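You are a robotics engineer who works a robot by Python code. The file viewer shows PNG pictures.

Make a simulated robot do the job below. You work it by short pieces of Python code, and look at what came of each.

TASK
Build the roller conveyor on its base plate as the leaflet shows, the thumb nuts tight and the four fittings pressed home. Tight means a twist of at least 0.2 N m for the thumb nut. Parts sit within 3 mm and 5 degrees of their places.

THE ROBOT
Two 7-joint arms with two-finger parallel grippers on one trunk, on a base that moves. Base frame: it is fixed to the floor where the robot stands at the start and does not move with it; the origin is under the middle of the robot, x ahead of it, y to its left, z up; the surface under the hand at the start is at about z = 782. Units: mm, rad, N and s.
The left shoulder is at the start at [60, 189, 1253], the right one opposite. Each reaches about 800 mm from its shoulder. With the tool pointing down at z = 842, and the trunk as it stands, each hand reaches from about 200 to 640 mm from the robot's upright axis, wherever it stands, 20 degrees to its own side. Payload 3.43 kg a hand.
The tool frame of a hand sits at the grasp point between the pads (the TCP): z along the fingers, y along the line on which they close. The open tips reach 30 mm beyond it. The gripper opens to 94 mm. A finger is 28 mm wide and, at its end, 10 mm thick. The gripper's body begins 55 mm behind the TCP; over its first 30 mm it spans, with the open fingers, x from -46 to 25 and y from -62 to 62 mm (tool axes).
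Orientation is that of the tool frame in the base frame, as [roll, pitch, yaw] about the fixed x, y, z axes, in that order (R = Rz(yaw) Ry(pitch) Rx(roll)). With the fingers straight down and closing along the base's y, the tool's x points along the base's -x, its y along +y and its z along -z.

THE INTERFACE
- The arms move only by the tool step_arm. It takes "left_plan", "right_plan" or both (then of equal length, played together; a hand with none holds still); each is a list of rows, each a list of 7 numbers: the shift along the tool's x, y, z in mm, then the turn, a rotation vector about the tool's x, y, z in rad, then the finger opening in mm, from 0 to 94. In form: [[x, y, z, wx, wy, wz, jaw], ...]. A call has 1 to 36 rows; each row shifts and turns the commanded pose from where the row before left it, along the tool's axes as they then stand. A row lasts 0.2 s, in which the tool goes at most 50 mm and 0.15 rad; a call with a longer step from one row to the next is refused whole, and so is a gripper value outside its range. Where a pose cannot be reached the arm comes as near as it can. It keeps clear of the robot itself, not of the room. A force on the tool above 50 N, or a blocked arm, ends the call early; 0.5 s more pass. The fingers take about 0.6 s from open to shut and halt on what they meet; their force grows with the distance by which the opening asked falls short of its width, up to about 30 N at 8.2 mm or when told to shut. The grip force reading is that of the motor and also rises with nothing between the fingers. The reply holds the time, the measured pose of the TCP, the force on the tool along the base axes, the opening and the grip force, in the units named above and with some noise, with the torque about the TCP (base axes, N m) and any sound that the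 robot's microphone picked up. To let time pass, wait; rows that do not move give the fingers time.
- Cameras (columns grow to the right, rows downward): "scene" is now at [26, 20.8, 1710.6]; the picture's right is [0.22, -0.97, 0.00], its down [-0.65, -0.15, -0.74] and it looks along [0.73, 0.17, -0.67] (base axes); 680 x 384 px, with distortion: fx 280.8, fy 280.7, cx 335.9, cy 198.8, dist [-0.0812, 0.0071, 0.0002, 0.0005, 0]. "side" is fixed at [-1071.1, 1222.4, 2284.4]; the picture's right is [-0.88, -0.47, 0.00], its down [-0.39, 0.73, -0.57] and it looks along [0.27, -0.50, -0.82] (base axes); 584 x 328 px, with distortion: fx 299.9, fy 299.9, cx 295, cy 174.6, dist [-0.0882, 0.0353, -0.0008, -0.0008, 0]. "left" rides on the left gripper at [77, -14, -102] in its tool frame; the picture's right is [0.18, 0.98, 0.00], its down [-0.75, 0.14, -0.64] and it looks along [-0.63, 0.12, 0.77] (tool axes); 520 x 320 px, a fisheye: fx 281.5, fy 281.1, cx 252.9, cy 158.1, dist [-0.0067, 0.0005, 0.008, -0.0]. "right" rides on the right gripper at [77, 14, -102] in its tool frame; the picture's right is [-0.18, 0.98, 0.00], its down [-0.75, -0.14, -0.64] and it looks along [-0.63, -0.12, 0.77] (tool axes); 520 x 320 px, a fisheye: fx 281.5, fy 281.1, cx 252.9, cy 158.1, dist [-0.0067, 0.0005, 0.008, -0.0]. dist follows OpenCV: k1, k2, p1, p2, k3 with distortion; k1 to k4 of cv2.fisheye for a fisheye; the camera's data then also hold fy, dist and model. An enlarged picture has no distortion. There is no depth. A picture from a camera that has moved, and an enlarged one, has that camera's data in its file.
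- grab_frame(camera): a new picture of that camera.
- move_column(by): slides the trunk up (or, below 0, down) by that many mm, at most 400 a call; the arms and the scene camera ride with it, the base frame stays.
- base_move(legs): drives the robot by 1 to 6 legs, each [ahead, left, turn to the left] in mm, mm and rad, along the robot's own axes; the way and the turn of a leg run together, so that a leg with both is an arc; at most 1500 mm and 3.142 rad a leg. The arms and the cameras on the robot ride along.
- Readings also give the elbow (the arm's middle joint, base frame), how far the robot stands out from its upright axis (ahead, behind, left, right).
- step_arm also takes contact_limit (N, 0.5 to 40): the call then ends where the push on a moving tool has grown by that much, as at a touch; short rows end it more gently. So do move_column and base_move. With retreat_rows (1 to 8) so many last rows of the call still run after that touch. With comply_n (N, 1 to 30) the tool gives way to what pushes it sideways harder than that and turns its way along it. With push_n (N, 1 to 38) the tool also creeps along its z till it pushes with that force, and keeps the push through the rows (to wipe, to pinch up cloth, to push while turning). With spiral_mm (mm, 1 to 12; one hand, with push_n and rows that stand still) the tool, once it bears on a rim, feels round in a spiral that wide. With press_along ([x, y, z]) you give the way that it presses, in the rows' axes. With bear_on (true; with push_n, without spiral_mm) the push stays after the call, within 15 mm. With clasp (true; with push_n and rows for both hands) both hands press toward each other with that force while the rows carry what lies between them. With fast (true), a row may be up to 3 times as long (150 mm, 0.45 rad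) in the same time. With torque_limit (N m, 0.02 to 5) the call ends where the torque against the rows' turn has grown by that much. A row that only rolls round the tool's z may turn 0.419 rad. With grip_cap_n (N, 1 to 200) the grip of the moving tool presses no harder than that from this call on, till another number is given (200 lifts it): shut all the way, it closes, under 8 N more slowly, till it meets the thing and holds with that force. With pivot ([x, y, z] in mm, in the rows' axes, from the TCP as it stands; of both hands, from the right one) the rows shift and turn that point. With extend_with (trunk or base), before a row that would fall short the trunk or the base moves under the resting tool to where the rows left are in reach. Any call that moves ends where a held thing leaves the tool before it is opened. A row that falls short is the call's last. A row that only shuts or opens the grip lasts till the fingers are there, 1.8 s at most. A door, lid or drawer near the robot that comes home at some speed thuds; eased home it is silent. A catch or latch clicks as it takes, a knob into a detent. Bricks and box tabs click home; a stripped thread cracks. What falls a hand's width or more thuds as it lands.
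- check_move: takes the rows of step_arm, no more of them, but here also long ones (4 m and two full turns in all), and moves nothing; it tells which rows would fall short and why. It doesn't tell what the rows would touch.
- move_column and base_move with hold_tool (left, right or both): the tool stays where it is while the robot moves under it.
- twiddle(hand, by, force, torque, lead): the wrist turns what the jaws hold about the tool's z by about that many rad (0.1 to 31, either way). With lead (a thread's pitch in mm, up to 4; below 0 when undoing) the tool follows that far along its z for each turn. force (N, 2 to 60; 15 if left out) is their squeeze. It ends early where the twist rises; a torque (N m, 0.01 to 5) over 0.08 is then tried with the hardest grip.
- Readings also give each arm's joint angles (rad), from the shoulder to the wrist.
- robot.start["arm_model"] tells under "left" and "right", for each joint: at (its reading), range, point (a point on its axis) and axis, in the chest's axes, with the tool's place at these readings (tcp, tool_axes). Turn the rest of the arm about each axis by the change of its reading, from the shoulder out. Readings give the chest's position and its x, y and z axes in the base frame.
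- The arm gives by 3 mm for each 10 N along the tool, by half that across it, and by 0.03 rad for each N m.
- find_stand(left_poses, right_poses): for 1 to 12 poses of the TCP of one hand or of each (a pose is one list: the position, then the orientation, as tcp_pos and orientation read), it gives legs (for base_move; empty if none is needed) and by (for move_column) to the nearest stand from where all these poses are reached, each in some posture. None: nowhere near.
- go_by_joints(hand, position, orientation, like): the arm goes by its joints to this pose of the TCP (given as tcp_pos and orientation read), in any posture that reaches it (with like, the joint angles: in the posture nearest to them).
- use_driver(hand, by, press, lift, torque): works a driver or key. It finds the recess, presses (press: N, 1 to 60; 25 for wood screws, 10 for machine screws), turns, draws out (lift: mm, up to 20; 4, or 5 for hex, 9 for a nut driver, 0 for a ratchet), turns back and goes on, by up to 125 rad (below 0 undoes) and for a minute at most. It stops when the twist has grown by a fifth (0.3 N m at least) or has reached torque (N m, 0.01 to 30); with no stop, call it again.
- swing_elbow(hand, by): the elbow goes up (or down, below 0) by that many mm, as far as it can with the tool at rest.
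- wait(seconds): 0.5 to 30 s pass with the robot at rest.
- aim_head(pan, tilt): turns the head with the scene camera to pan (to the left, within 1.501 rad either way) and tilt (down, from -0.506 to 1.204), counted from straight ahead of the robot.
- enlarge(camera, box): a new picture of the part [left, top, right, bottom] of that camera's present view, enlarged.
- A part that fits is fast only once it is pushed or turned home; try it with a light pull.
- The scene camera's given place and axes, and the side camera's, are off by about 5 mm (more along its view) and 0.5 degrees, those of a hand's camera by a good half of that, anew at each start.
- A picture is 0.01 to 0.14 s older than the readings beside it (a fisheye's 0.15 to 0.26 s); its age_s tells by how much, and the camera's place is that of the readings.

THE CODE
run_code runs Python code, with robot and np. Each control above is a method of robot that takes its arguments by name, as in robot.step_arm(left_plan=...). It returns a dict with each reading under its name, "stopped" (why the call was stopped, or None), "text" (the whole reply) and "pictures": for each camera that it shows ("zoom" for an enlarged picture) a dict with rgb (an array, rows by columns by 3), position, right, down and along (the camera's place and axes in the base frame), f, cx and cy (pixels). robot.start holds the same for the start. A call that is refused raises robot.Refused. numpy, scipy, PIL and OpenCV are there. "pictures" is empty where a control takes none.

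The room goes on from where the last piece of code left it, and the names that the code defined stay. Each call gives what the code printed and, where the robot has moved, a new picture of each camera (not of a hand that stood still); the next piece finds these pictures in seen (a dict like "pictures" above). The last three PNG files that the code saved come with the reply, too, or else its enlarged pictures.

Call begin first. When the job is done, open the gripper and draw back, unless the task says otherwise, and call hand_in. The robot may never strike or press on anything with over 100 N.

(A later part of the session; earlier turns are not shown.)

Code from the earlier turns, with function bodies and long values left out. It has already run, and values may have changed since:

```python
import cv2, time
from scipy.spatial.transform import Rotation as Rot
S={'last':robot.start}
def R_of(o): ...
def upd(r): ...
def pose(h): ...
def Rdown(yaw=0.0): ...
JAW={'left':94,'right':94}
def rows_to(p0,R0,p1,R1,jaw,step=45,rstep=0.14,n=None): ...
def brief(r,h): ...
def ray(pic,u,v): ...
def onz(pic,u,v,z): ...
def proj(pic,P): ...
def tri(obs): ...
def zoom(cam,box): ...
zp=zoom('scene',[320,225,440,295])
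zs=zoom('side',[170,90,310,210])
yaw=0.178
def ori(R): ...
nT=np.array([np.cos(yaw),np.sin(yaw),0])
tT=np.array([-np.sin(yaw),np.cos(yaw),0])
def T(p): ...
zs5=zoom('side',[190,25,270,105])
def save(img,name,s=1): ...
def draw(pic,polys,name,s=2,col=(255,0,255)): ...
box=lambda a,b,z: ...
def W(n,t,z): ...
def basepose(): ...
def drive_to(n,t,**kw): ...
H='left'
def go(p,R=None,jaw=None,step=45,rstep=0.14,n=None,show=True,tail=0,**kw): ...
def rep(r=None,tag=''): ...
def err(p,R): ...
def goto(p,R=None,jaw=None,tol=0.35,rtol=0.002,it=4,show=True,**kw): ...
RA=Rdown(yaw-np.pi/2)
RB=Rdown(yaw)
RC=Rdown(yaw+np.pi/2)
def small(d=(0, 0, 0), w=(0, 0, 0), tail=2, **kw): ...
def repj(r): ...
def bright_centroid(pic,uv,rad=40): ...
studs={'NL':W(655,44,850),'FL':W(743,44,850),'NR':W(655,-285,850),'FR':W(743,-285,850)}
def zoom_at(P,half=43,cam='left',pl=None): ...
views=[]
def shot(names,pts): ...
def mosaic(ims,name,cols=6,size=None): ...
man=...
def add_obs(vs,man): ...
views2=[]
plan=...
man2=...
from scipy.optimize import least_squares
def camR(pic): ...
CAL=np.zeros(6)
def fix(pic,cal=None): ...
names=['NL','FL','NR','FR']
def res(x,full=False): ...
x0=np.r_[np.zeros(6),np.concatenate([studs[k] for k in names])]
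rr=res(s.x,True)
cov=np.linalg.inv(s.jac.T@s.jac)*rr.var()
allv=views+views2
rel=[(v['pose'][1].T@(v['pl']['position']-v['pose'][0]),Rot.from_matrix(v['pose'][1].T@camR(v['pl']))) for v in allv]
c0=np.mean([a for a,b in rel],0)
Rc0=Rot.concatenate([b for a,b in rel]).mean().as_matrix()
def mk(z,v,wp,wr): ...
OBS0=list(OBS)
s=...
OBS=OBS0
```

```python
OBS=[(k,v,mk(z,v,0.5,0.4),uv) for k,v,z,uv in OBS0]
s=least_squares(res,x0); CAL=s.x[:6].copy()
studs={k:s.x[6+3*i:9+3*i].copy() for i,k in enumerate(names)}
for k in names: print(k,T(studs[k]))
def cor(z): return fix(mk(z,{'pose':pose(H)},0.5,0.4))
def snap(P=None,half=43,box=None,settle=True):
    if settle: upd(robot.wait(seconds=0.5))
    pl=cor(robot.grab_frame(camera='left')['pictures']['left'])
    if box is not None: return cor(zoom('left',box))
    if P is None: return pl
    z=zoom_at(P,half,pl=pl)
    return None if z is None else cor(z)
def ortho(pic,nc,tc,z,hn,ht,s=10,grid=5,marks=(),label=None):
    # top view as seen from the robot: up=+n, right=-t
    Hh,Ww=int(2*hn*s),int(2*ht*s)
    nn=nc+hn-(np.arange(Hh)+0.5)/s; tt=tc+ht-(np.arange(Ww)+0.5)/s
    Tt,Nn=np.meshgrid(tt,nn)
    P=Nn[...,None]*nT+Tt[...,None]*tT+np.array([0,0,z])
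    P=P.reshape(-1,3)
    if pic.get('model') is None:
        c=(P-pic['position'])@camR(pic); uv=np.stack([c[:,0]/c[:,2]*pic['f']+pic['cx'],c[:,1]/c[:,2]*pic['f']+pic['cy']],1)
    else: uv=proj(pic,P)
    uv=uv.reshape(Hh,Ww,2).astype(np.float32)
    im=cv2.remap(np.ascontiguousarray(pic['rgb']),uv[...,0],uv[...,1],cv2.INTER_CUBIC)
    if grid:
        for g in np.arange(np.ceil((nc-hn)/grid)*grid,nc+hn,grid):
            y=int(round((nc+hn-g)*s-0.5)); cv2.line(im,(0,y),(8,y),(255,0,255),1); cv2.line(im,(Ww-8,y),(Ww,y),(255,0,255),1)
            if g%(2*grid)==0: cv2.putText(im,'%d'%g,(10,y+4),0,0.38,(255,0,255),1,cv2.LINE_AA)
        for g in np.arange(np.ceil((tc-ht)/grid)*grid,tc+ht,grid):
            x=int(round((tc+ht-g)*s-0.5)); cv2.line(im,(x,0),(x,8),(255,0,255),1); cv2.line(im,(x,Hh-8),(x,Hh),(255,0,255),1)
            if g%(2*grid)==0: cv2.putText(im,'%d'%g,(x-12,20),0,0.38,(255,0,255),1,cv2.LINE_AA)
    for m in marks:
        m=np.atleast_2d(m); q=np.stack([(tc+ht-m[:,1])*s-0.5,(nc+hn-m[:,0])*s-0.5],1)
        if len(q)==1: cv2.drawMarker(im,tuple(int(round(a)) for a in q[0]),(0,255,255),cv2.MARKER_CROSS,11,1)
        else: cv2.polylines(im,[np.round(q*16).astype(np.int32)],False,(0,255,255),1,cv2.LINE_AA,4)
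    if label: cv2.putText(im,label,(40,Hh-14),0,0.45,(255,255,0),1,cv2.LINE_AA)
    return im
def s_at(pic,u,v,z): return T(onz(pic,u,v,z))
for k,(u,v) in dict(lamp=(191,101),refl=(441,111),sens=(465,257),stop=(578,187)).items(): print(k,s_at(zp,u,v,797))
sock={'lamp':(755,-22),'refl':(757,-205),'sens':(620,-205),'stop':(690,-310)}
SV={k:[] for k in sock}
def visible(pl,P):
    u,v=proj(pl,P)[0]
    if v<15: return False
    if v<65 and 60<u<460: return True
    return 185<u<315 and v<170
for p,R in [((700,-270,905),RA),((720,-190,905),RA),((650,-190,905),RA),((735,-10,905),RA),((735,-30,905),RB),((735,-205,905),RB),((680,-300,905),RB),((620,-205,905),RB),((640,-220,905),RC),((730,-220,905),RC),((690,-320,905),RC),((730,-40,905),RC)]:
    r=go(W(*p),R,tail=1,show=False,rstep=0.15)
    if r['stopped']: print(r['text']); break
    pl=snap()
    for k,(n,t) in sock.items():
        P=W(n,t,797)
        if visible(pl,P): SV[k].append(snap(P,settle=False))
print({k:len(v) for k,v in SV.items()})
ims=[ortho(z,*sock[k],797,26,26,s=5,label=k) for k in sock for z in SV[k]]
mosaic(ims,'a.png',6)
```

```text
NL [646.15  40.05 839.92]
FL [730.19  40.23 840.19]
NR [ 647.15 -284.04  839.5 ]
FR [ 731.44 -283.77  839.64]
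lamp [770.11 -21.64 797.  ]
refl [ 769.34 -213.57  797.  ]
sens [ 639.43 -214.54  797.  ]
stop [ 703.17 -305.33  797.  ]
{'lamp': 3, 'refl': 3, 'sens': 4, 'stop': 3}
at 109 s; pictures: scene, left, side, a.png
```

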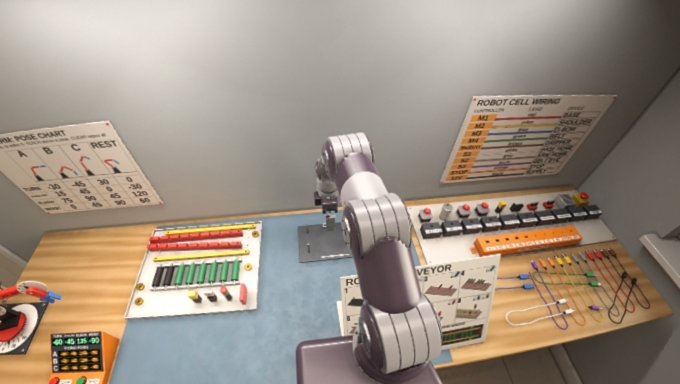

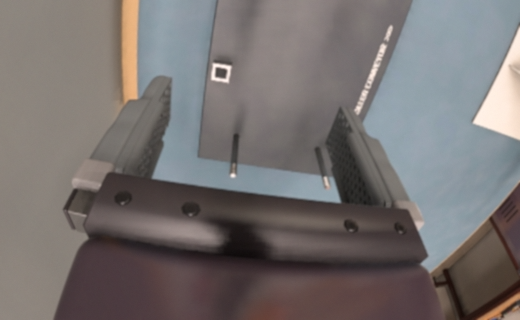

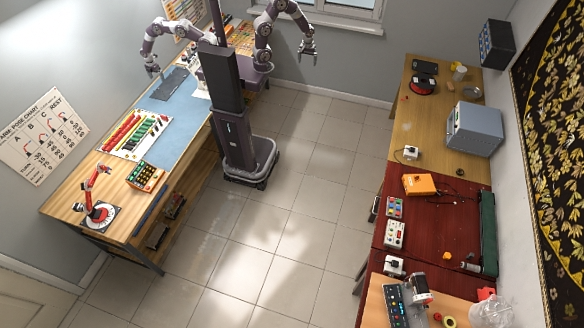

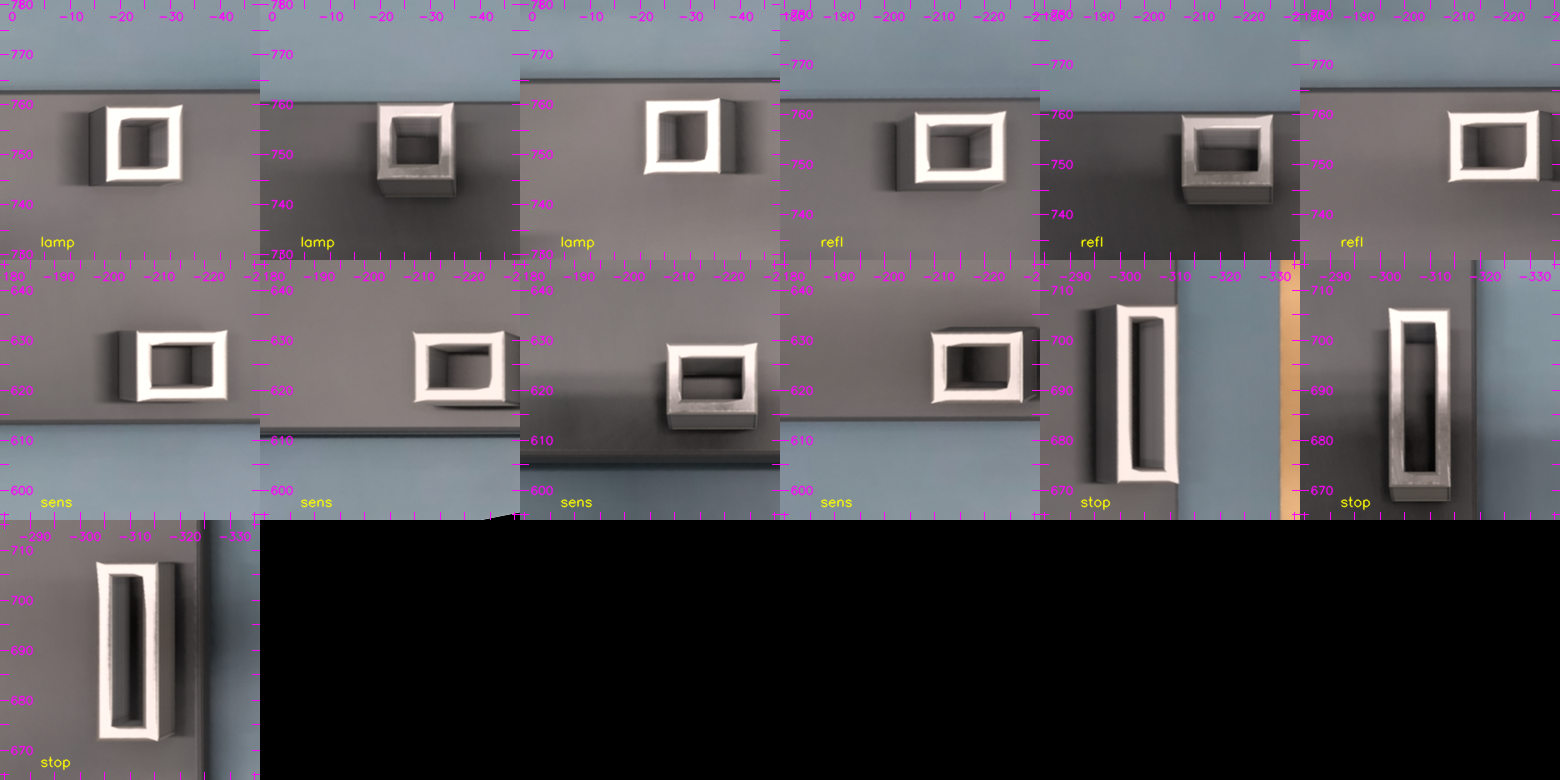

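```python
cen={'lamp':[(144,143.5),(416,142),(682.5,137)],'refl':[(960,147.5),(1227,150),(1494,147)],'sens':[(181.5,366),(459,367.5),(712,379),(977,367.5)],'stop':[(1147.5,394),(1419.5,398.5),(128,651.5)]}
def tri_pts(pics,Ps):
    return tri([(z,*proj(z,P)[0]) for z,P in zip(pics,Ps)])
SOCK={}
for k in sock:
    Ps=[W(sock[k][0]+26-(v%260+0.5)/5,sock[k][1]+26-(u%260+0.5)/5,797) for u,v in cen[k]]
    P,e=tri_pts(SV[k],Ps); SOCK[k]=T(P); print(k,T(P),e)
go(W(690,-120,905),RA,jaw=0,tail=3,rstep=0.15)
go(W(690,-120,835),RA,tail=2)
r=go(W(690,-120,808),RA,step=1.0,contact_limit=2.5); print(r['text'])
r=upd(robot.wait(seconds=0.6)); rep(r)
zc=snap(box=[200,60,330,190],settle=False)
print(T(zc['position']))
go(W(690,-120,860),RA)
```

```text
lamp [753.51 -26.88 793.28] [0.74, 0.6, 0.17]
refl [ 753.93 -216.58  794.21] [0.17, 0.29, 0.45]
sens [ 624.22 -217.26  793.19] [0.35, 0.59, 0.62, 0.42]
stop [ 689.4  -307.9   793.17] [0.24, 0.35, 0.22]
 t 111.8 ntz [711.04 -77.93 904.3 ] rpy [0.0226, 0.003, 3.1046] F [-0.13 -0.18  0.1 ] M [0.01 0.06 0.01] w 0.0 gf 20.7 stop None
 t 112.2 ntz [708.41 -78.98 904.9 ] rpy [0.0236, 0.004, 3.1146] F [0.57 0.91 0.6 ] M [ 0.02 -0.02  0.04] w 0.0 gf 21.0 stop None
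Traceback (most recent call last):
  File "code23", line 11, in <module>
    r=go(W(690,-120,808),RA,step=1.0,contact_limit=2.5); print(r['text'])
  File "code13", line 9, in go
    r=upd(robot.step_arm(left_plan=rows,**kw))
          ~~~~~~~~~~~~~~^^^^^^^^^^^^^^^^^^^^^
Refused: the rows must be a list of 1 to 36 entries
at 112 s; pictures: scene, left, side
```

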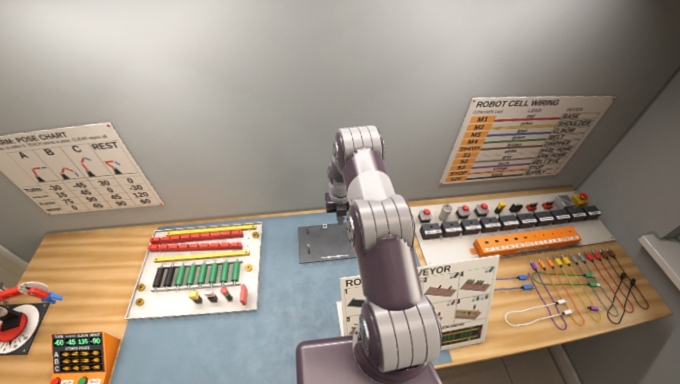

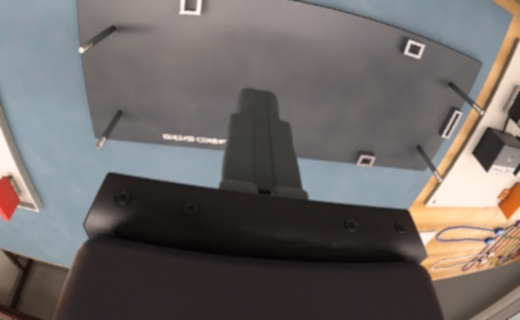

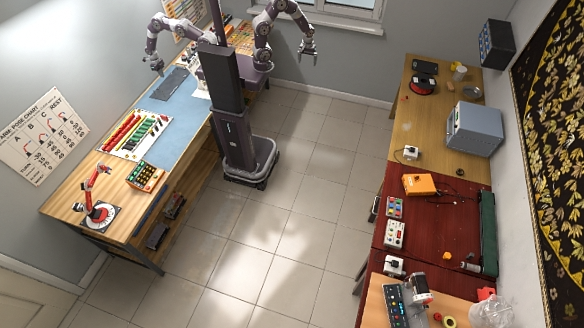

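```python
print(S['last']['text'])
def tyaw(R):
    x=-R[:,0]; return float(np.arctan2(x@tT,x@nT))
def RY(a): return Rdown(yaw+a)
def rows_to(p0,R0,p1,R1,jaw,step=45,rstep=0.14,n=None):
    rv=Rot.from_matrix(R0.T@R1).as_rotvec()
    da=tyaw(R1)-tyaw(R0)
    if abs(da)>2.5:
        Rm=RY((tyaw(R1)+tyaw(R0))/2); pm=(p0+p1)/2
        return rows_to(p0,R0,pm,Rm,jaw,step,rstep)+rows_to(pm,Rm,p1,R1,jaw,step,rstep)
    if n is None: n=max(1,int(np.ceil(np.linalg.norm(p1-p0)/step)),int(np.ceil(np.linalg.norm(rv)/rstep)))
    rows=[];R=R0.copy();dR=Rot.from_rotvec(rv/n).as_matrix()
    for i in range(n):
        d=R.T@((p1-p0)/n)
        rows.append([*map(float,d),*map(float,rv/n),float(jaw)])
        R=R@dR
    return rows
def go(p,R=None,jaw=None,step=45,rstep=0.14,n=None,show=True,tail=0,check=True,**kw):
    p0,R0=pose(H)
    if R is None: R=R0
    if jaw is None: jaw=JAW[H]
    rows=rows_to(p0,R0,np.array(p,float),R,jaw,step,rstep,n)+[[0,0,0,0,0,0,float(jaw)]]*tail
    if check:
        c=robot.check_move(left_plan=rows)['text']
        if 'every row is in reach' not in c: raise RuntimeError(c)
    JAW[H]=jaw
    r=upd(robot.step_arm(left_plan=rows,**kw))
    if show: rep(r)
    l=r['text'].split('\n')
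    extra=[x for x in l if not any(x.startswith(k) for k in ('t:','left_','right_','left joints','right joints','trunk travel','robot x','stands out','chest ','head pan'))]
    if extra: print('   >>',extra)
    return r
print(tyaw(pose(H)[1]))
go(W(690,-100,905),RC,tail=1)
```

```text
t: 112.2
left_tcp_pos: [711.2, 47.7, 904.9]
left_orientation: [3.118, -0.004, 0.151]
left_force: [0.4, 1.0, 0.6]
left_torque: [0.02, -0.02, 0.04]
left_gripper_width: 0.0
left_grasp_force: 21.0
left_joint angles: [1.628, 1.101, 0.101, 1.417, 0.045, 0.52, 3.016]
left_elbow: [549.6, 11.6, 1330.2]
left hand out of reach, approached as far as the arm can: row 1 (row 1: joint 7 at its end (1 is at the shoulder); short by 7.0 mm and 0.122 rad)
right_tcp_pos: [-307.6, -352.7, 1099.7]
right_orientation: [-3.142, 0.003, 1.75]
right_force: [0.3, 0.4, 0.0]
right_torque: [0.02, 0.01, 0.0]
right_gripper_width: 93.8
right_grasp_force: 0.1
right_joint angles: [0.887, 0.068, 0.452, 2.03, 0.003, 0.59, -0.89]
right_elbow: [-194.1, -217.0, 1509.6]
left joints allow a turn about the tool's z of: [5.934, 0.0]
trunk travel left (down, up): [-803.0, 187.0]
robot x, y, heading: [60.2, -33.3, -1.389]
stands out: [303.0, 259.0, 761.0, 482.0]
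chest position: [61.3, -31.5, 1230.2]
chest axes: [[0.1786, -0.9839, 0.0], [0.9839, 0.1786, -0.0009], [0.0009, 0.0001, 1.0]]
head pan, tilt: [1.45, 0.85]
3.114592653589793
 t 115.2 ntz [691.75 -99.86 904.7 ] rpy [-0.0016, -0.001, 1.5676] F [ 0.03  1.31 -0.1 ] M [-0.01 -0.01  0.03] w 0.0 gf 21.0 stop None
at 115 s; pictures: scene, left, side
```

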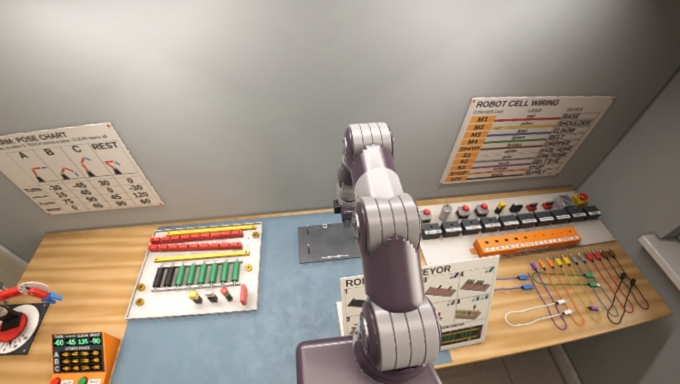

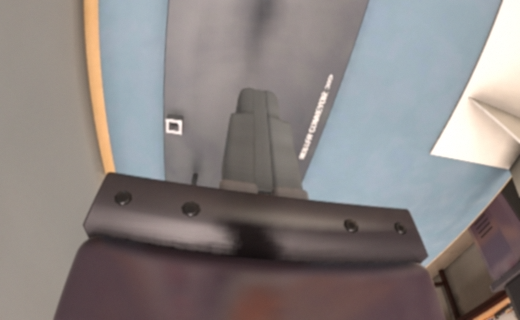

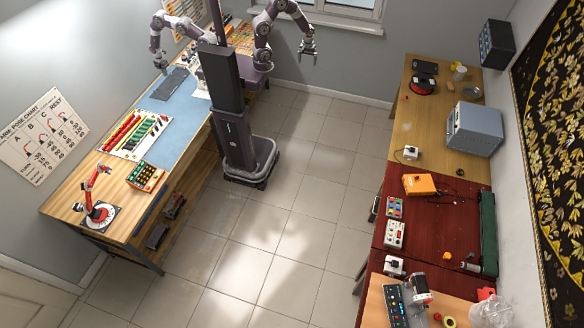

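```python
go(W(690,-120,905),RA,tail=1,rstep=0.15)
go(W(690,-120,832),RA,tail=2)
r=go(W(690,-120,808),RA,step=1.0,contact_limit=2.5)
r=upd(robot.wait(seconds=0.6)); rep(r)
zc=snap(box=[200,60,330,190],settle=False)
print(T(zc['position']))
go(W(690,-120,870),RA)
save(zc['rgb'],'a.png',2)
```

```text
t 120.0 ntz [ 688.93 -120.59  904.3 ] rpy [-0.0026, 0.0, -1.5696] F [-0.7  -0.48  0.8 ] M [ 0.03 -0.05  0.  ] w 0.0 gf 21.0 stop None
 t 121.1 ntz [ 689.93 -120.16  831.7 ] rpy [0.0006, -0.002, -1.5686] F [-0.34  0.37  0.  ] M [ 0.    0.01 -0.01] w 0.0 gf 20.3 stop None
 t 124.9 ntz [ 689.92 -119.04  819.1 ] rpy [-0.0016, -0.002, -1.5686] F [0.46 0.32 0.6 ] M [-0.01  0.01  0.01] w 0.0 gf 20.5 stop stopped in row 17 (left hand): the force on the tool changed by as much as was asked; the commanded pose now lies on the row's line, as far along as the tool got
   >> ["stopped in row 17 (left hand): the force on the tool changed by as much as was asked; the commanded pose now lies on the row's line, as far along as the tool got"]
 t 125.5 ntz [ 690.02 -119.06  819.1 ] rpy [0.0006, -0.002, -1.5686] F [ 0.01 -0.51  0.4 ] M [-0.01  0.05 -0.01] w 0.0 gf 21.1 stop None
[671.85 -39.77 922.25]
 t 126.3 ntz [ 687.16 -122.    870.8 ] rpy [0.0006, -0.002, -1.5766] F [ 0.46 -0.29 -0.4 ] M [ 0.03 -0.02  0.  ] w 0.0 gf 21.1 stop None
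at 126 s; pictures: scene, left, side, a.png
```

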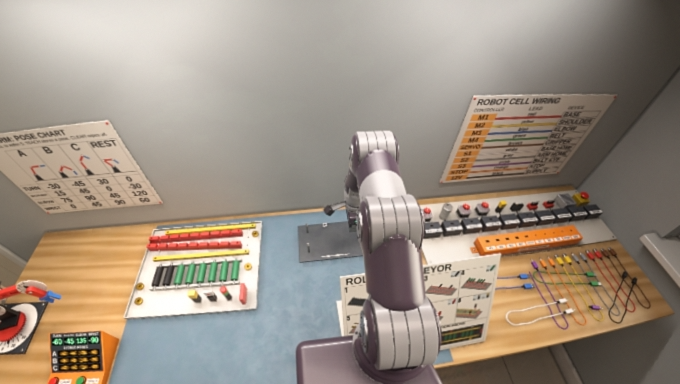

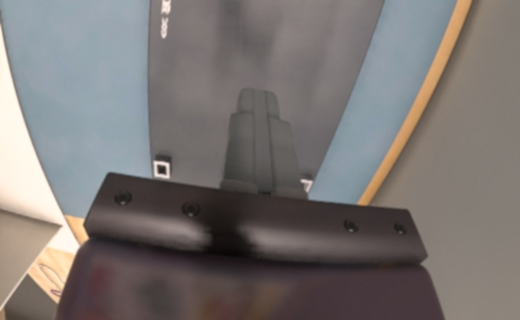

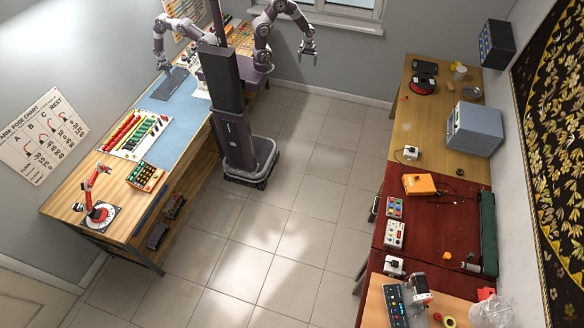

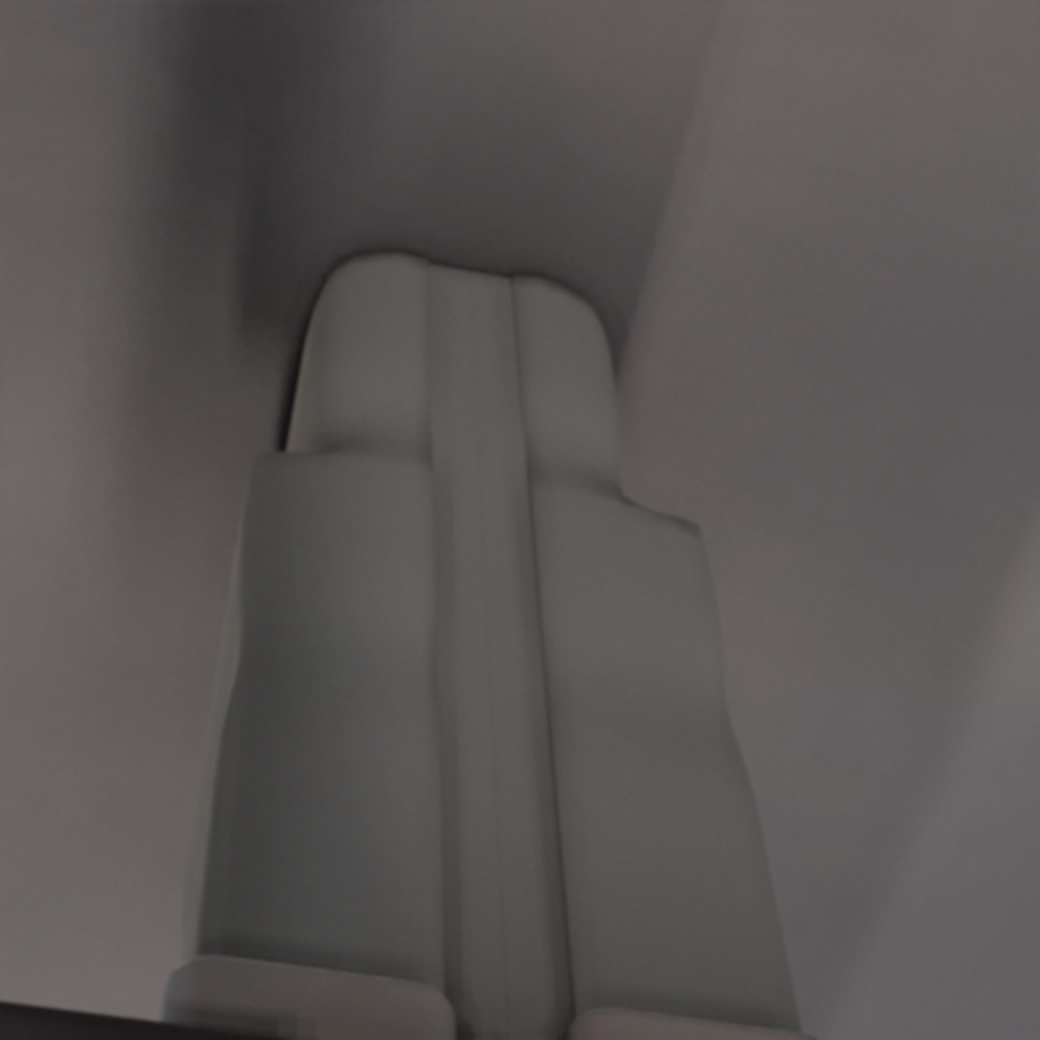

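```python
def toolcam(cal=None):
    cal=CAL if cal is None else cal
    return c0+Rc0@cal[:3], Rc0@Rot.from_rotvec(cal[3:]).as_matrix()
def as_tool(z,cal=None):
    c,Rc=toolcam(cal); q=dict(z); q['position']=c; q['right'],q['down'],q['along']=Rc.T; return q
def tipchk(cal):
    q=as_tool(zc,cal); o,d=ray(q,470/2-0.25,269/2-0.25); print('tip at z=30:',o+d*(30-o[2])/d[2],'cam',o)
    o,d=ray(q,505/2-0.25,1000/2-0.25); print('seam at x=14:',o+d*(14-o[0])/d[0])
tipchk(CAL); tipchk(np.zeros(6))
def res2(x):
    return np.r_[res(x),(x[8::3].mean()-843.3)*2]
s=least_squares(res2,x0); print(res(s.x,True).std(0),s.x[:3],s.x[3:6].round(4).tolist())
tipchk(s.x[:6])
for i,k in enumerate(names): print(k,T(s.x[6+3*i:9+3*i]))
```

```text
tip at z=30: [16.54 -0.59 30.  ] cam [  79.38  -17.37 -102.32]
seam at x=14: [ 14.    -0.34 -36.47]
tip at z=30: [14.77  1.28 30.  ] cam [  77.45  -13.92 -101.88]
seam at x=14: [ 14.     1.71 -37.93]
[0.44 0.48] [-3.04  0.51 -4.43] [-0.0014, 0.01, 0.0024]
tip at z=30: [14.91 -0.15 30.  ] cam [  79.31  -17.36 -105.61]
seam at x=14: [ 14.    -0.34 -39.83]
NL [646.18  40.04 843.37]
FL [730.16  40.23 843.65]
NR [ 647.19 -284.04  842.98]
FR [ 731.4  -283.75  843.11]
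at 126 s; pictures: none, as the robot has not moved
```

```python
CAL=s.x[:6].copy()
studs={k:s.x[6+3*i:9+3*i].copy() for i,k in enumerate(names)}
for k in SOCK: SOCK[k][2]+=3.5
for z in (700,750,800,850,900): print(z,onz(zs,308,68,z),onz(zs,345,85,z),onz(zs,392,27,z))
print('edge',T(onz(zs,222,55,782)),T(onz(zs,150,150,782)))
print('plate by side',T(onz(zs5,78/2,615/2,789)),T(onz(zs5,283/2,577/2,783)))
go(W(560,-40,1120),RA,jaw=94,tail=1)
save(zs['rgb'],'a.png',2)
```

```text
700 [ 35.27 -53.78 700.  ] [-90.86 -46.41 700.  ] [ -86.71 -310.14  700.  ]
750 [  0.35 -13.5  750.  ] [-121.79   -6.37  750.  ] [-117.77 -261.77  750.  ]
800 [-34.56  26.77 800.  ] [-152.73   33.67  800.  ] [-148.84 -213.41  800.  ]
850 [-69.47  67.04 850.  ] [-183.66   73.71  850.  ] [-179.9  -165.05  850.  ]
900 [-104.39  107.32  900.  ] [-214.6   113.75  900.  ] [-210.97 -116.68  900.  ]
edge [219.5   41.45 782.  ] [235.31 396.2  782.  ]
plate by side [600.88  70.57 789.  ] [449.27 -41.69 783.  ]
 t 128.3 ntz [ 561.09  -38.25 1119.9 ] rpy [0.0026, -0.002, -1.5676] F [-0.38  0.17  0.3 ] M [-0.01  0.03 -0.01] w 93.9 gf 0.0 stop None
at 128 s; pictures: scene, left, side, a.png
```

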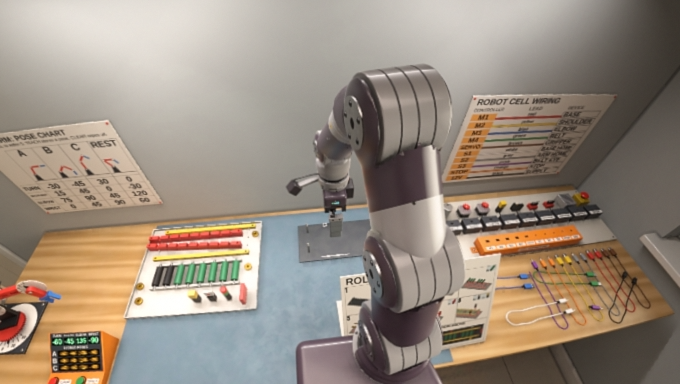

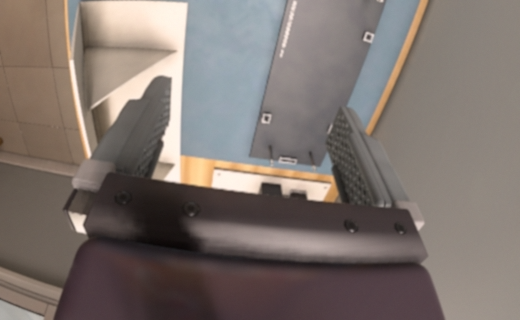

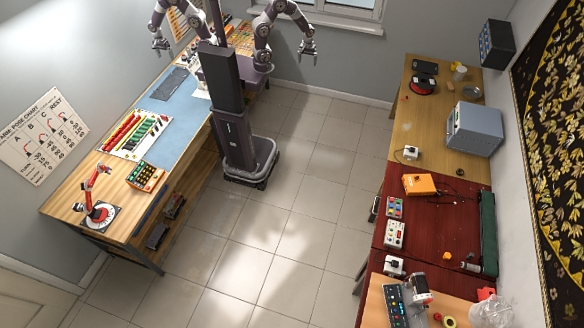

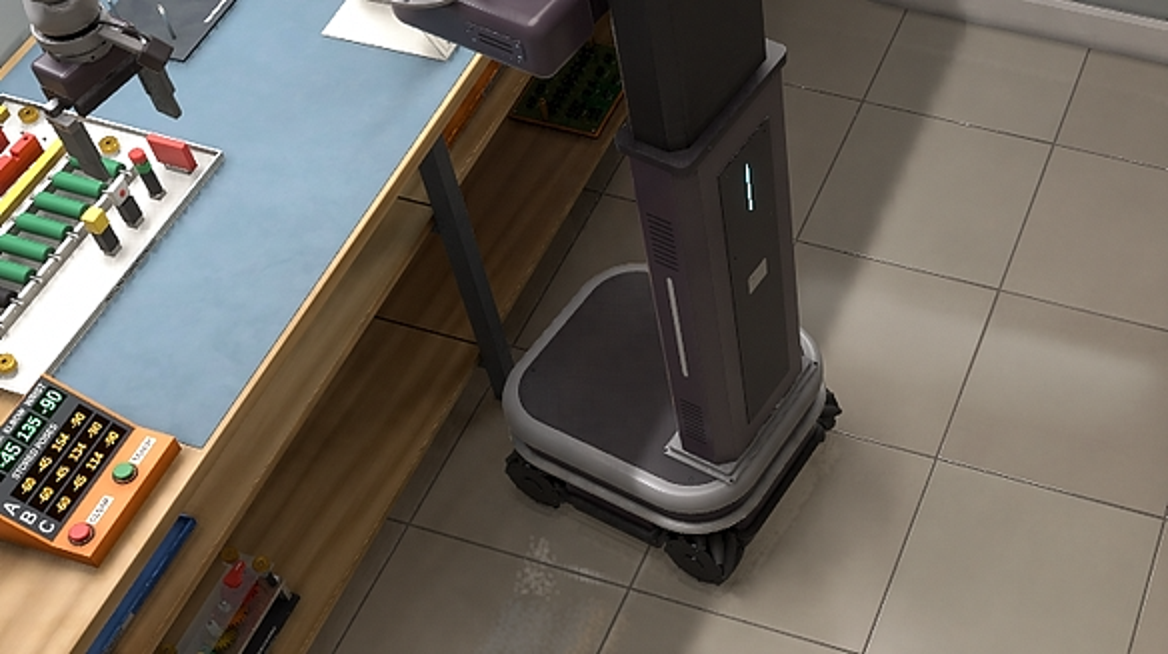

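```python
pl=snap(); print('table edge',T(onz(pl,66,40,782)),T(onz(pl,70,100,782)))
r=drive_to(55,500)
r=drive_to(70,500)
go(W(640,480,1050),RB,tail=1)
zt=zoom('scene',[230,190,420,340])
```

```text
table edge [ 235.   -112.83  782.  ] [ 226.13 -241.17  782.  ]
base at [ 56.38 498.09   0.  ] dh -0.0052 stop None
base at [ 68.93 500.61   0.  ] dh -0.0012 stop None
 t 135.9 ntz [ 635.33  478.87 1052.4 ] rpy [0.0016, -0.004, 0.0016] F [-0.27  0.76 -0.3 ] M [-0.01  0.01  0.  ] w 93.9 gf 0.1 stop None
at 136 s; pictures: scene, right, left, side, 282_zoom.png
```

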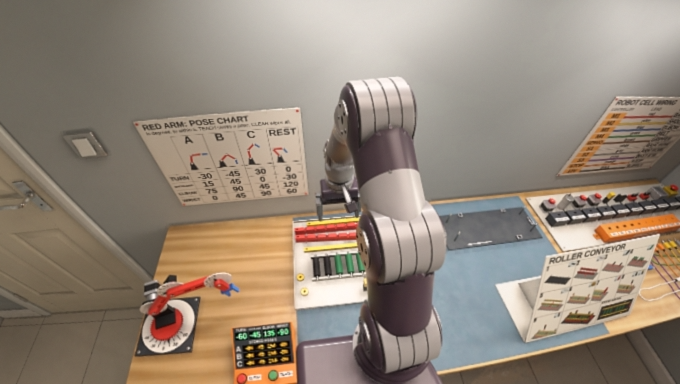

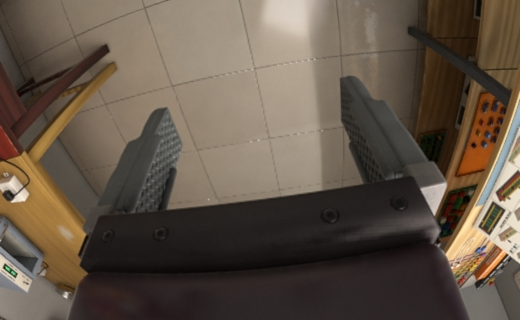

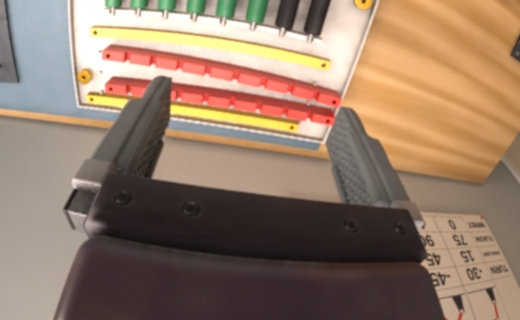

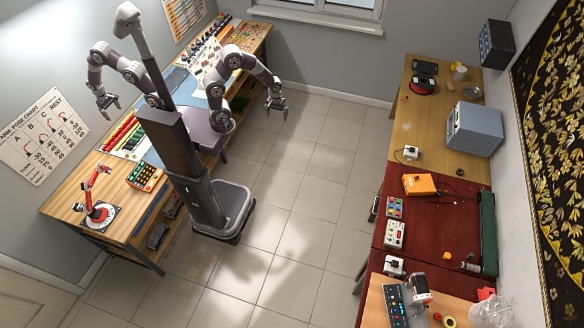

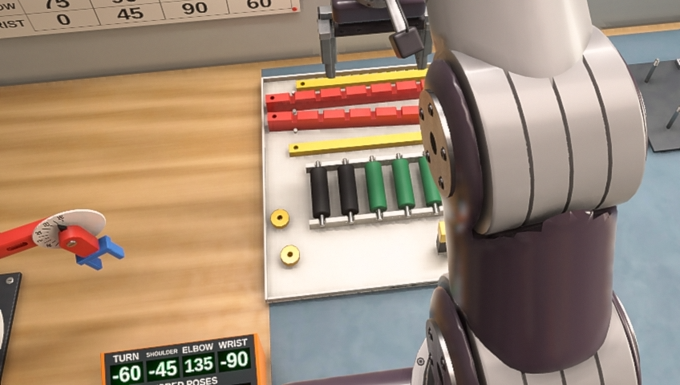

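```python
go(W(700,470,1060),RB,tail=1,show=False)
o1=snap(box=[60,0,420,140])
o1f=snap(settle=False)
save(ortho(o1f,730,460,810,110,240,s=3,grid=10),'a.png')
TV=[]
for p,R in [((730,620,930),RA),((730,480,930),RA),((730,300,930),RA),((730,300,930),RC),((730,460,930),RC),((730,620,930),RC)]:
    r=go(W(*p),R,tail=1,show=False,rstep=0.15)
    TV.append(snap(box=[160,0,340,180]))
mosaic([z['rgb'] for z in TV],'b.png',3)
```

```text
at 155 s; pictures: scene, left, side, a.png, b.png
```

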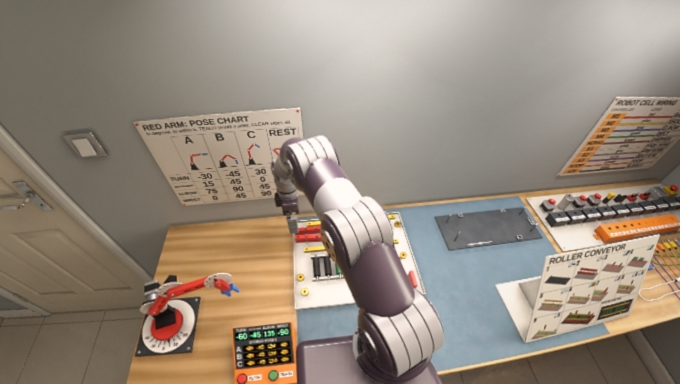

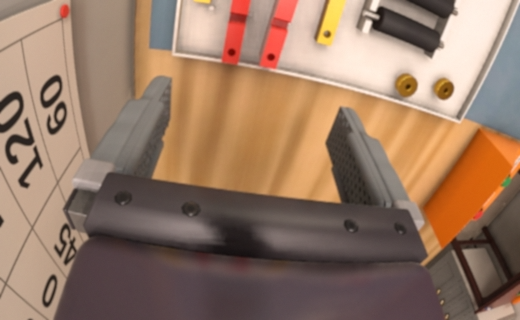

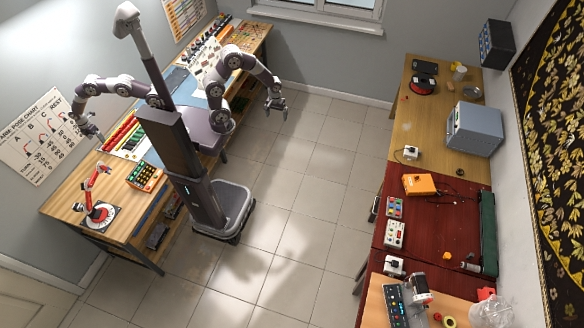

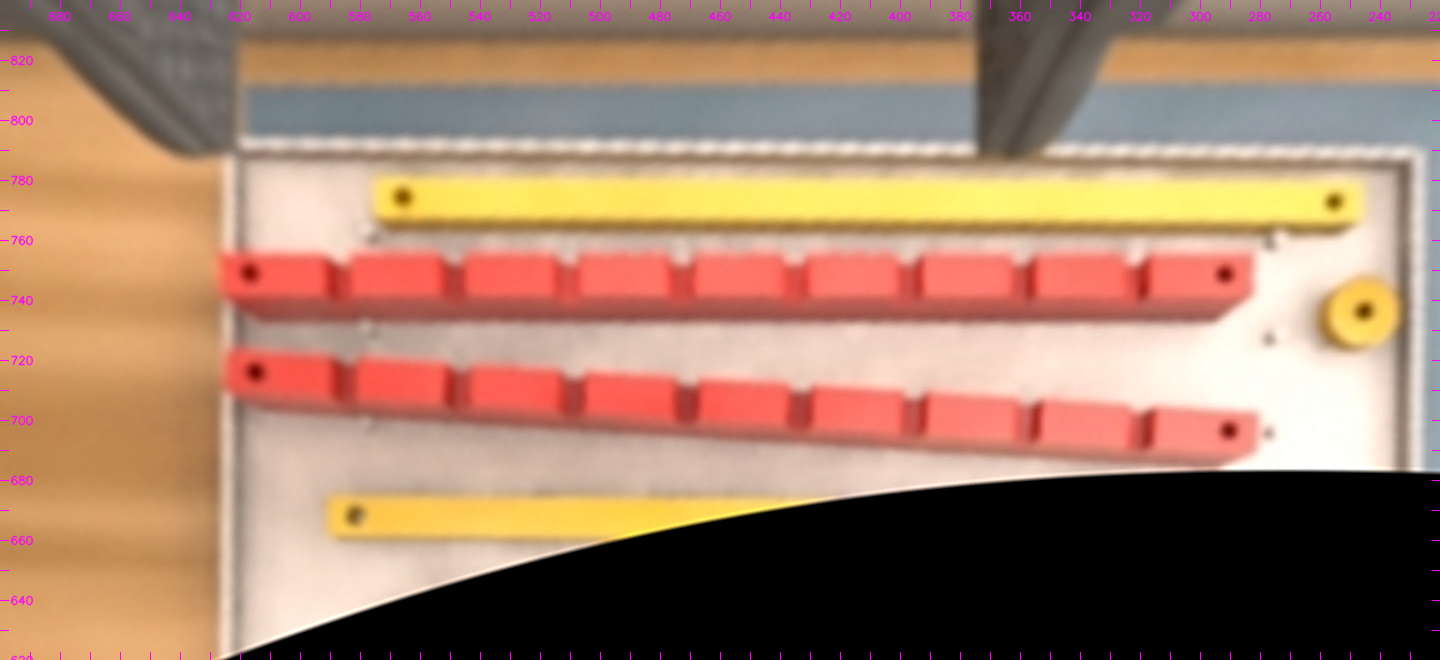

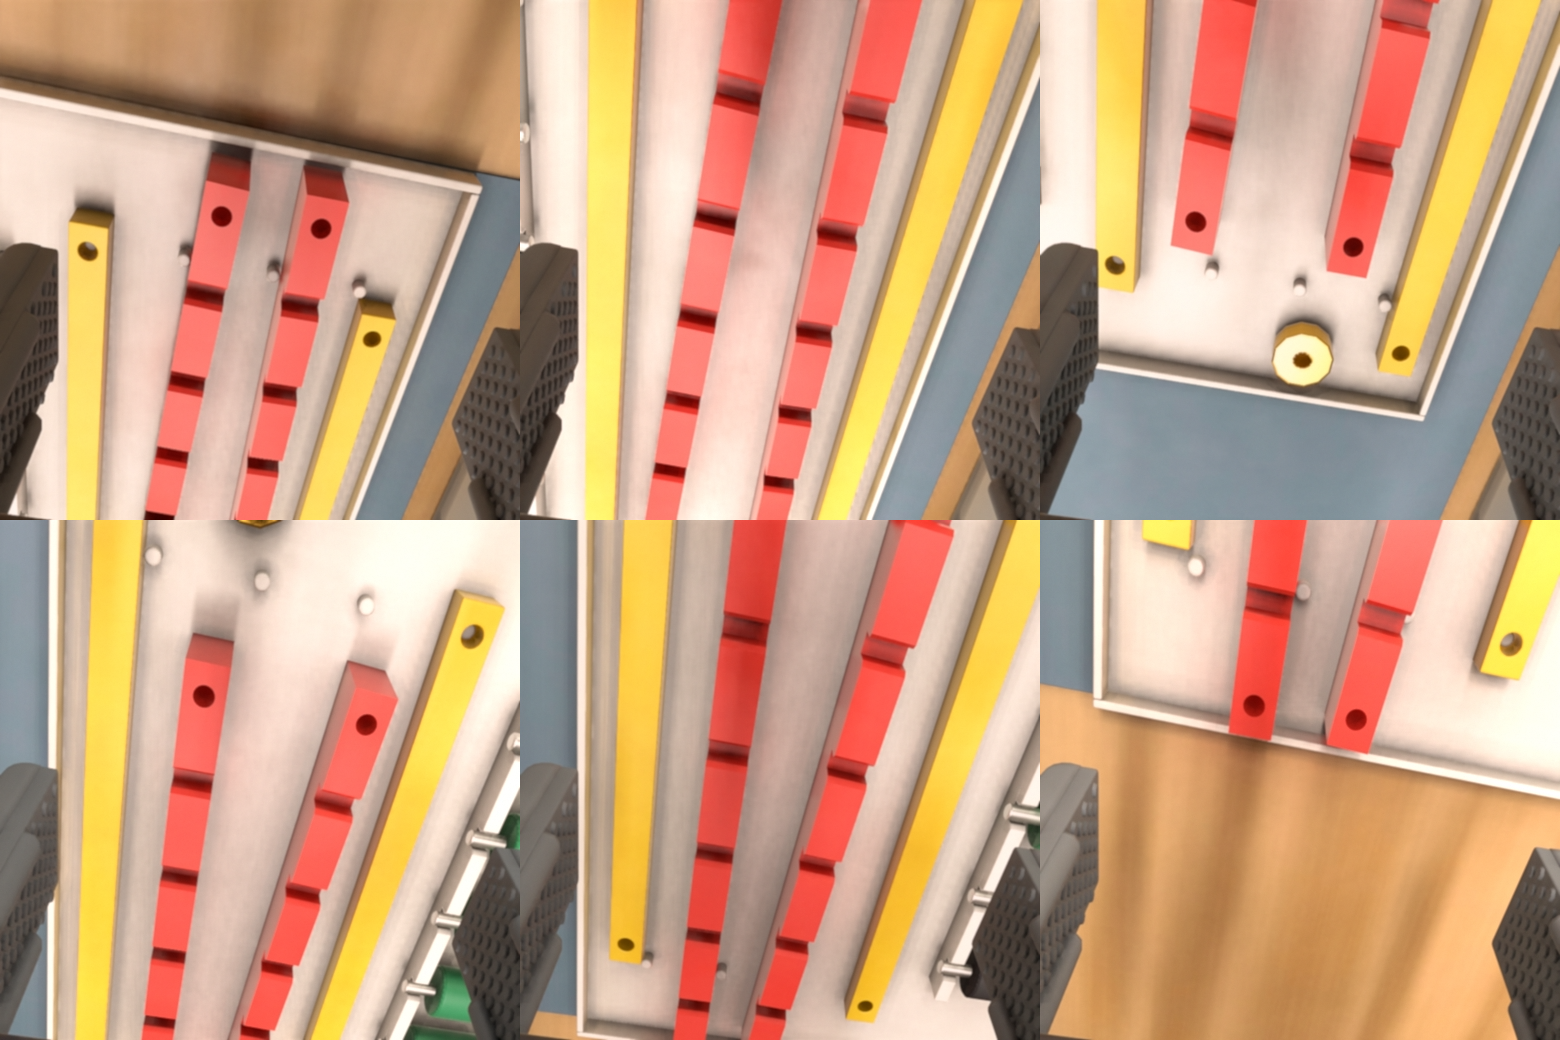

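```python
HO={'YnL':[(0,88,251),(5,471,123.5),(4,345,486)],'RnL':[(0,221.5,216.5),(5,316,199)],'RfL':[(0,321,229),(5,214,185.5)],'YfL':[(0,372,339),(4,106,424)],
'YnR':[(2,75,265),(3,472,116)],'RnR':[(2,155.5,221.5),(3,366,204.5)],'RfR':[(2,313.5,247),(3,204,176)]}
HP={}
for k,v in HO.items():
    P,e=tri([(TV[i],a,b) for i,a,b in v]); HP[k]=T(P); print(k,T(P),e)
HP['YfR']=s_at(TV[2],361,353,HP['YfL'][2]); print(HP['YfR'])
for a in ('Yn','Yf','Rn','Rf'):
    d=HP[a+'L']-HP[a+'R']; print(a,(HP[a+'L']+HP[a+'R'])/2,np.linalg.norm(d[:2]),np.arctan2(-d[0],d[1]))
zr=np.mean([HP[k][2] for k in HP if k[0]=='R']); zy=np.mean([HP[k][2] for k in HP if k[0]=='Y']); print(zr,zy)
ims=[ortho(TV[0],730,590,zr,40,40,s=6.5),ortho(TV[3],722,315,zr,40,40,s=6.5),ortho(TV[1],728,460,zr,40,40,s=6.5),ortho(TV[4],728,440,zr,40,40,s=6.5),ortho(TV[3],665,265,zy,20,20,s=13),ortho(TV[2],750,250,zy,40,40,s=6.5)]
mosaic(ims,'a.png',3)
```

```text
YnL [670.55 586.8  795.64] [0.75, 0.34, 0.41]
RnL [716.28 614.39 812.21] [0.31, 0.31]
RfL [748.87 616.34 812.51] [0.3, 0.3]
YfL [781.29 570.39 795.23] [0.45, 0.45]
YnR [668.6  262.91 796.97] [0.49, 0.49]
RnR [697.05 290.95 813.2 ] [0.38, 0.38]
RfR [749.   292.17 813.19] [0.59, 0.59]
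[781.33 245.7  795.23]
Yn [669.57 424.85 796.31] 323.897735602101 -0.006014884420462819
Yf [781.31 408.05 795.23] 324.6883758169492 0.00010655128991682474
Rn [706.66 452.67 812.7 ] 324.0051129773832 -0.059380810251365795
Rf [748.93 454.25 812.85] 324.16941907309075 0.000393250110294367
812.7774332961209 795.7659997766009
at 155 s; pictures: a.png
```

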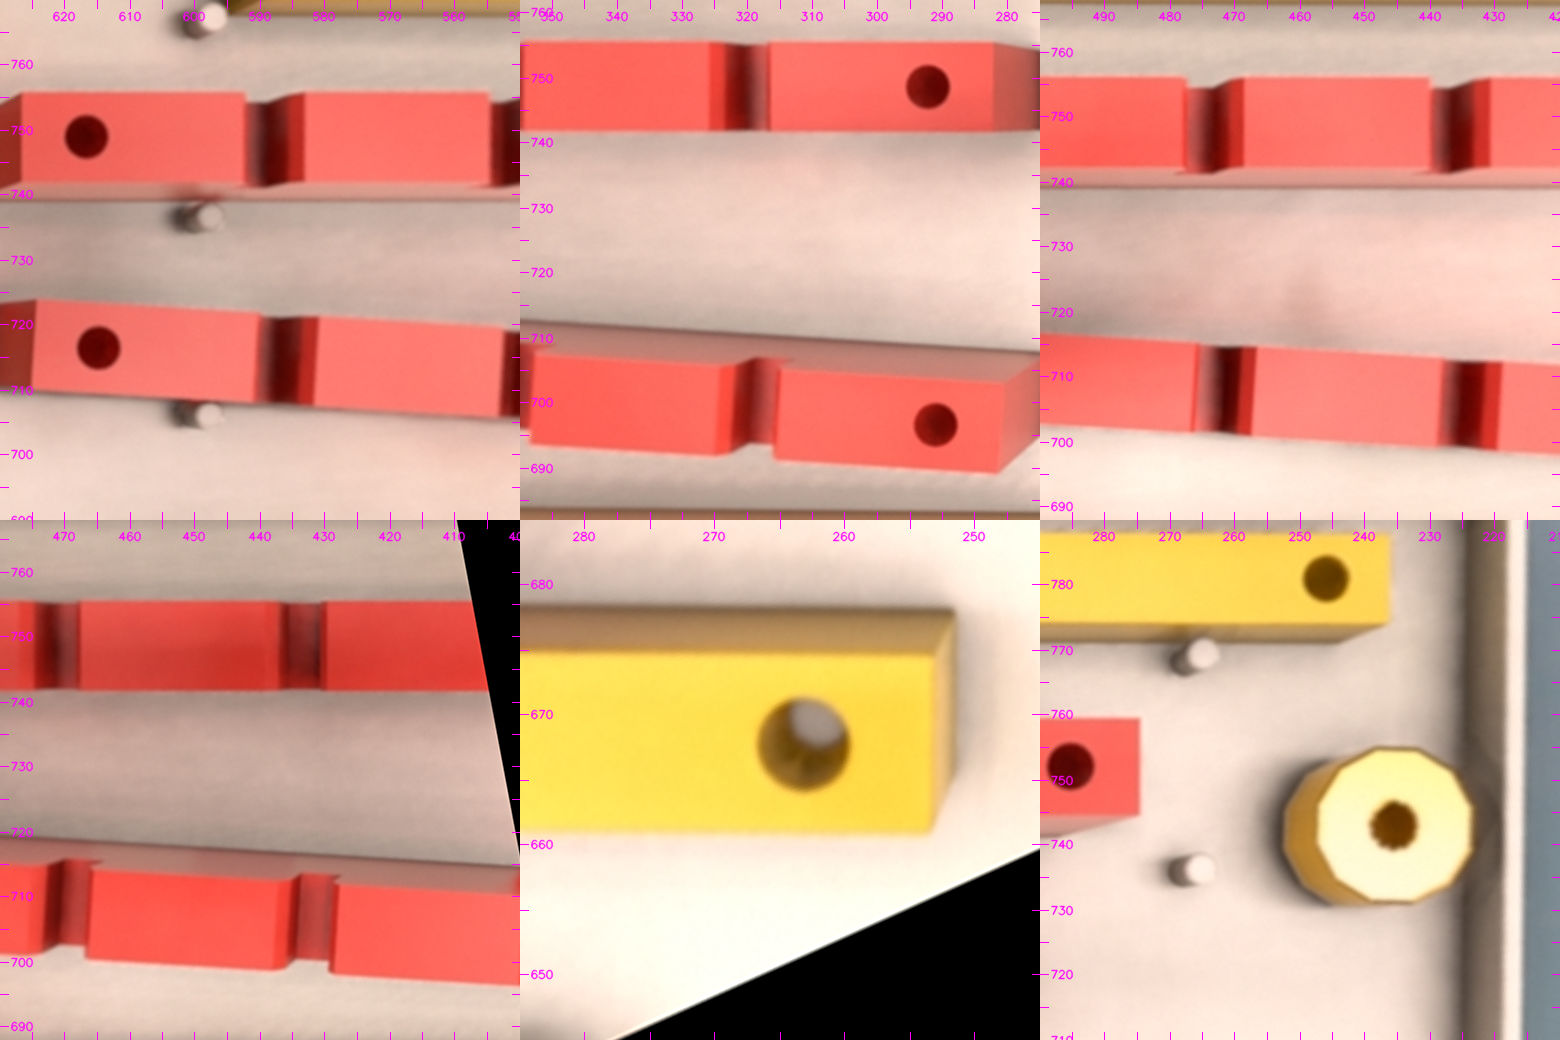

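```python
def meas():
    p,R=pose(H)
    pl=robot.grab_frame(camera='left')['pictures']['left']
    Rt=camR(pl)@Rc0.T; U,_,Vt=np.linalg.svd(Rt); Rt=U@Vt
    Rm=Rt@Rot.from_rotvec(0.45*Rot.from_matrix(Rt.T@R).as_rotvec()).as_matrix()
    pt=np.array(pl['position'])-Rm@c0
    return (p+pt)/2,Rm
def est(k=4,dz=1.5):
    ps=[];Rs=[];off=0
    for i in range(k):
        if i>0:
            d=dz if i%2 else -dz
            small((0,0,d),tail=1); off+=d
        p,R=meas(); ps.append(p-np.array([0,0,off])); Rs.append(R)
    if abs(off)>0: small((0,0,-off),tail=1)
    return np.mean(ps,0),Rot.from_matrix(np.array(Rs)).mean().as_matrix(),np.std(ps,0)
def fine(p,R,k=4,it=3,tol=0.35,rtol=0.0025,v=True):
    for i in range(it):
        pe,Re,sd=est(k)
        dp=T(np.array(p)-pe); dr=T(Rot.from_matrix(R@Re.T).as_rotvec())
        if v: print('  fine err',dp,np.round(dr,4).tolist(),'sd',sd)
        if np.linalg.norm(dp[:2])<tol and abs(dp[2])<1 and np.abs(dr).max()<rtol: return pe,Re
        small(dp*0.9,dr*0.8)
    return None
za=snap(box=[20,0,110,90])
go(W(700,600,990),RC,tail=1)
pl=snap(); 
zb=snap(box=[0,0,170,170])
mosaic([za['rgb'],zb['rgb']],'a.png',2)
```

```text
t 156.2 ntz [699.71 601.21 991.5 ] rpy [-0.0046, 0.005, 1.5676] F [-0.01  0.51  0.3 ] M [-0.02 -0.01  0.02] w 93.9 gf 0.2 stop None
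at 157 s; pictures: scene, left, side, a.png
```

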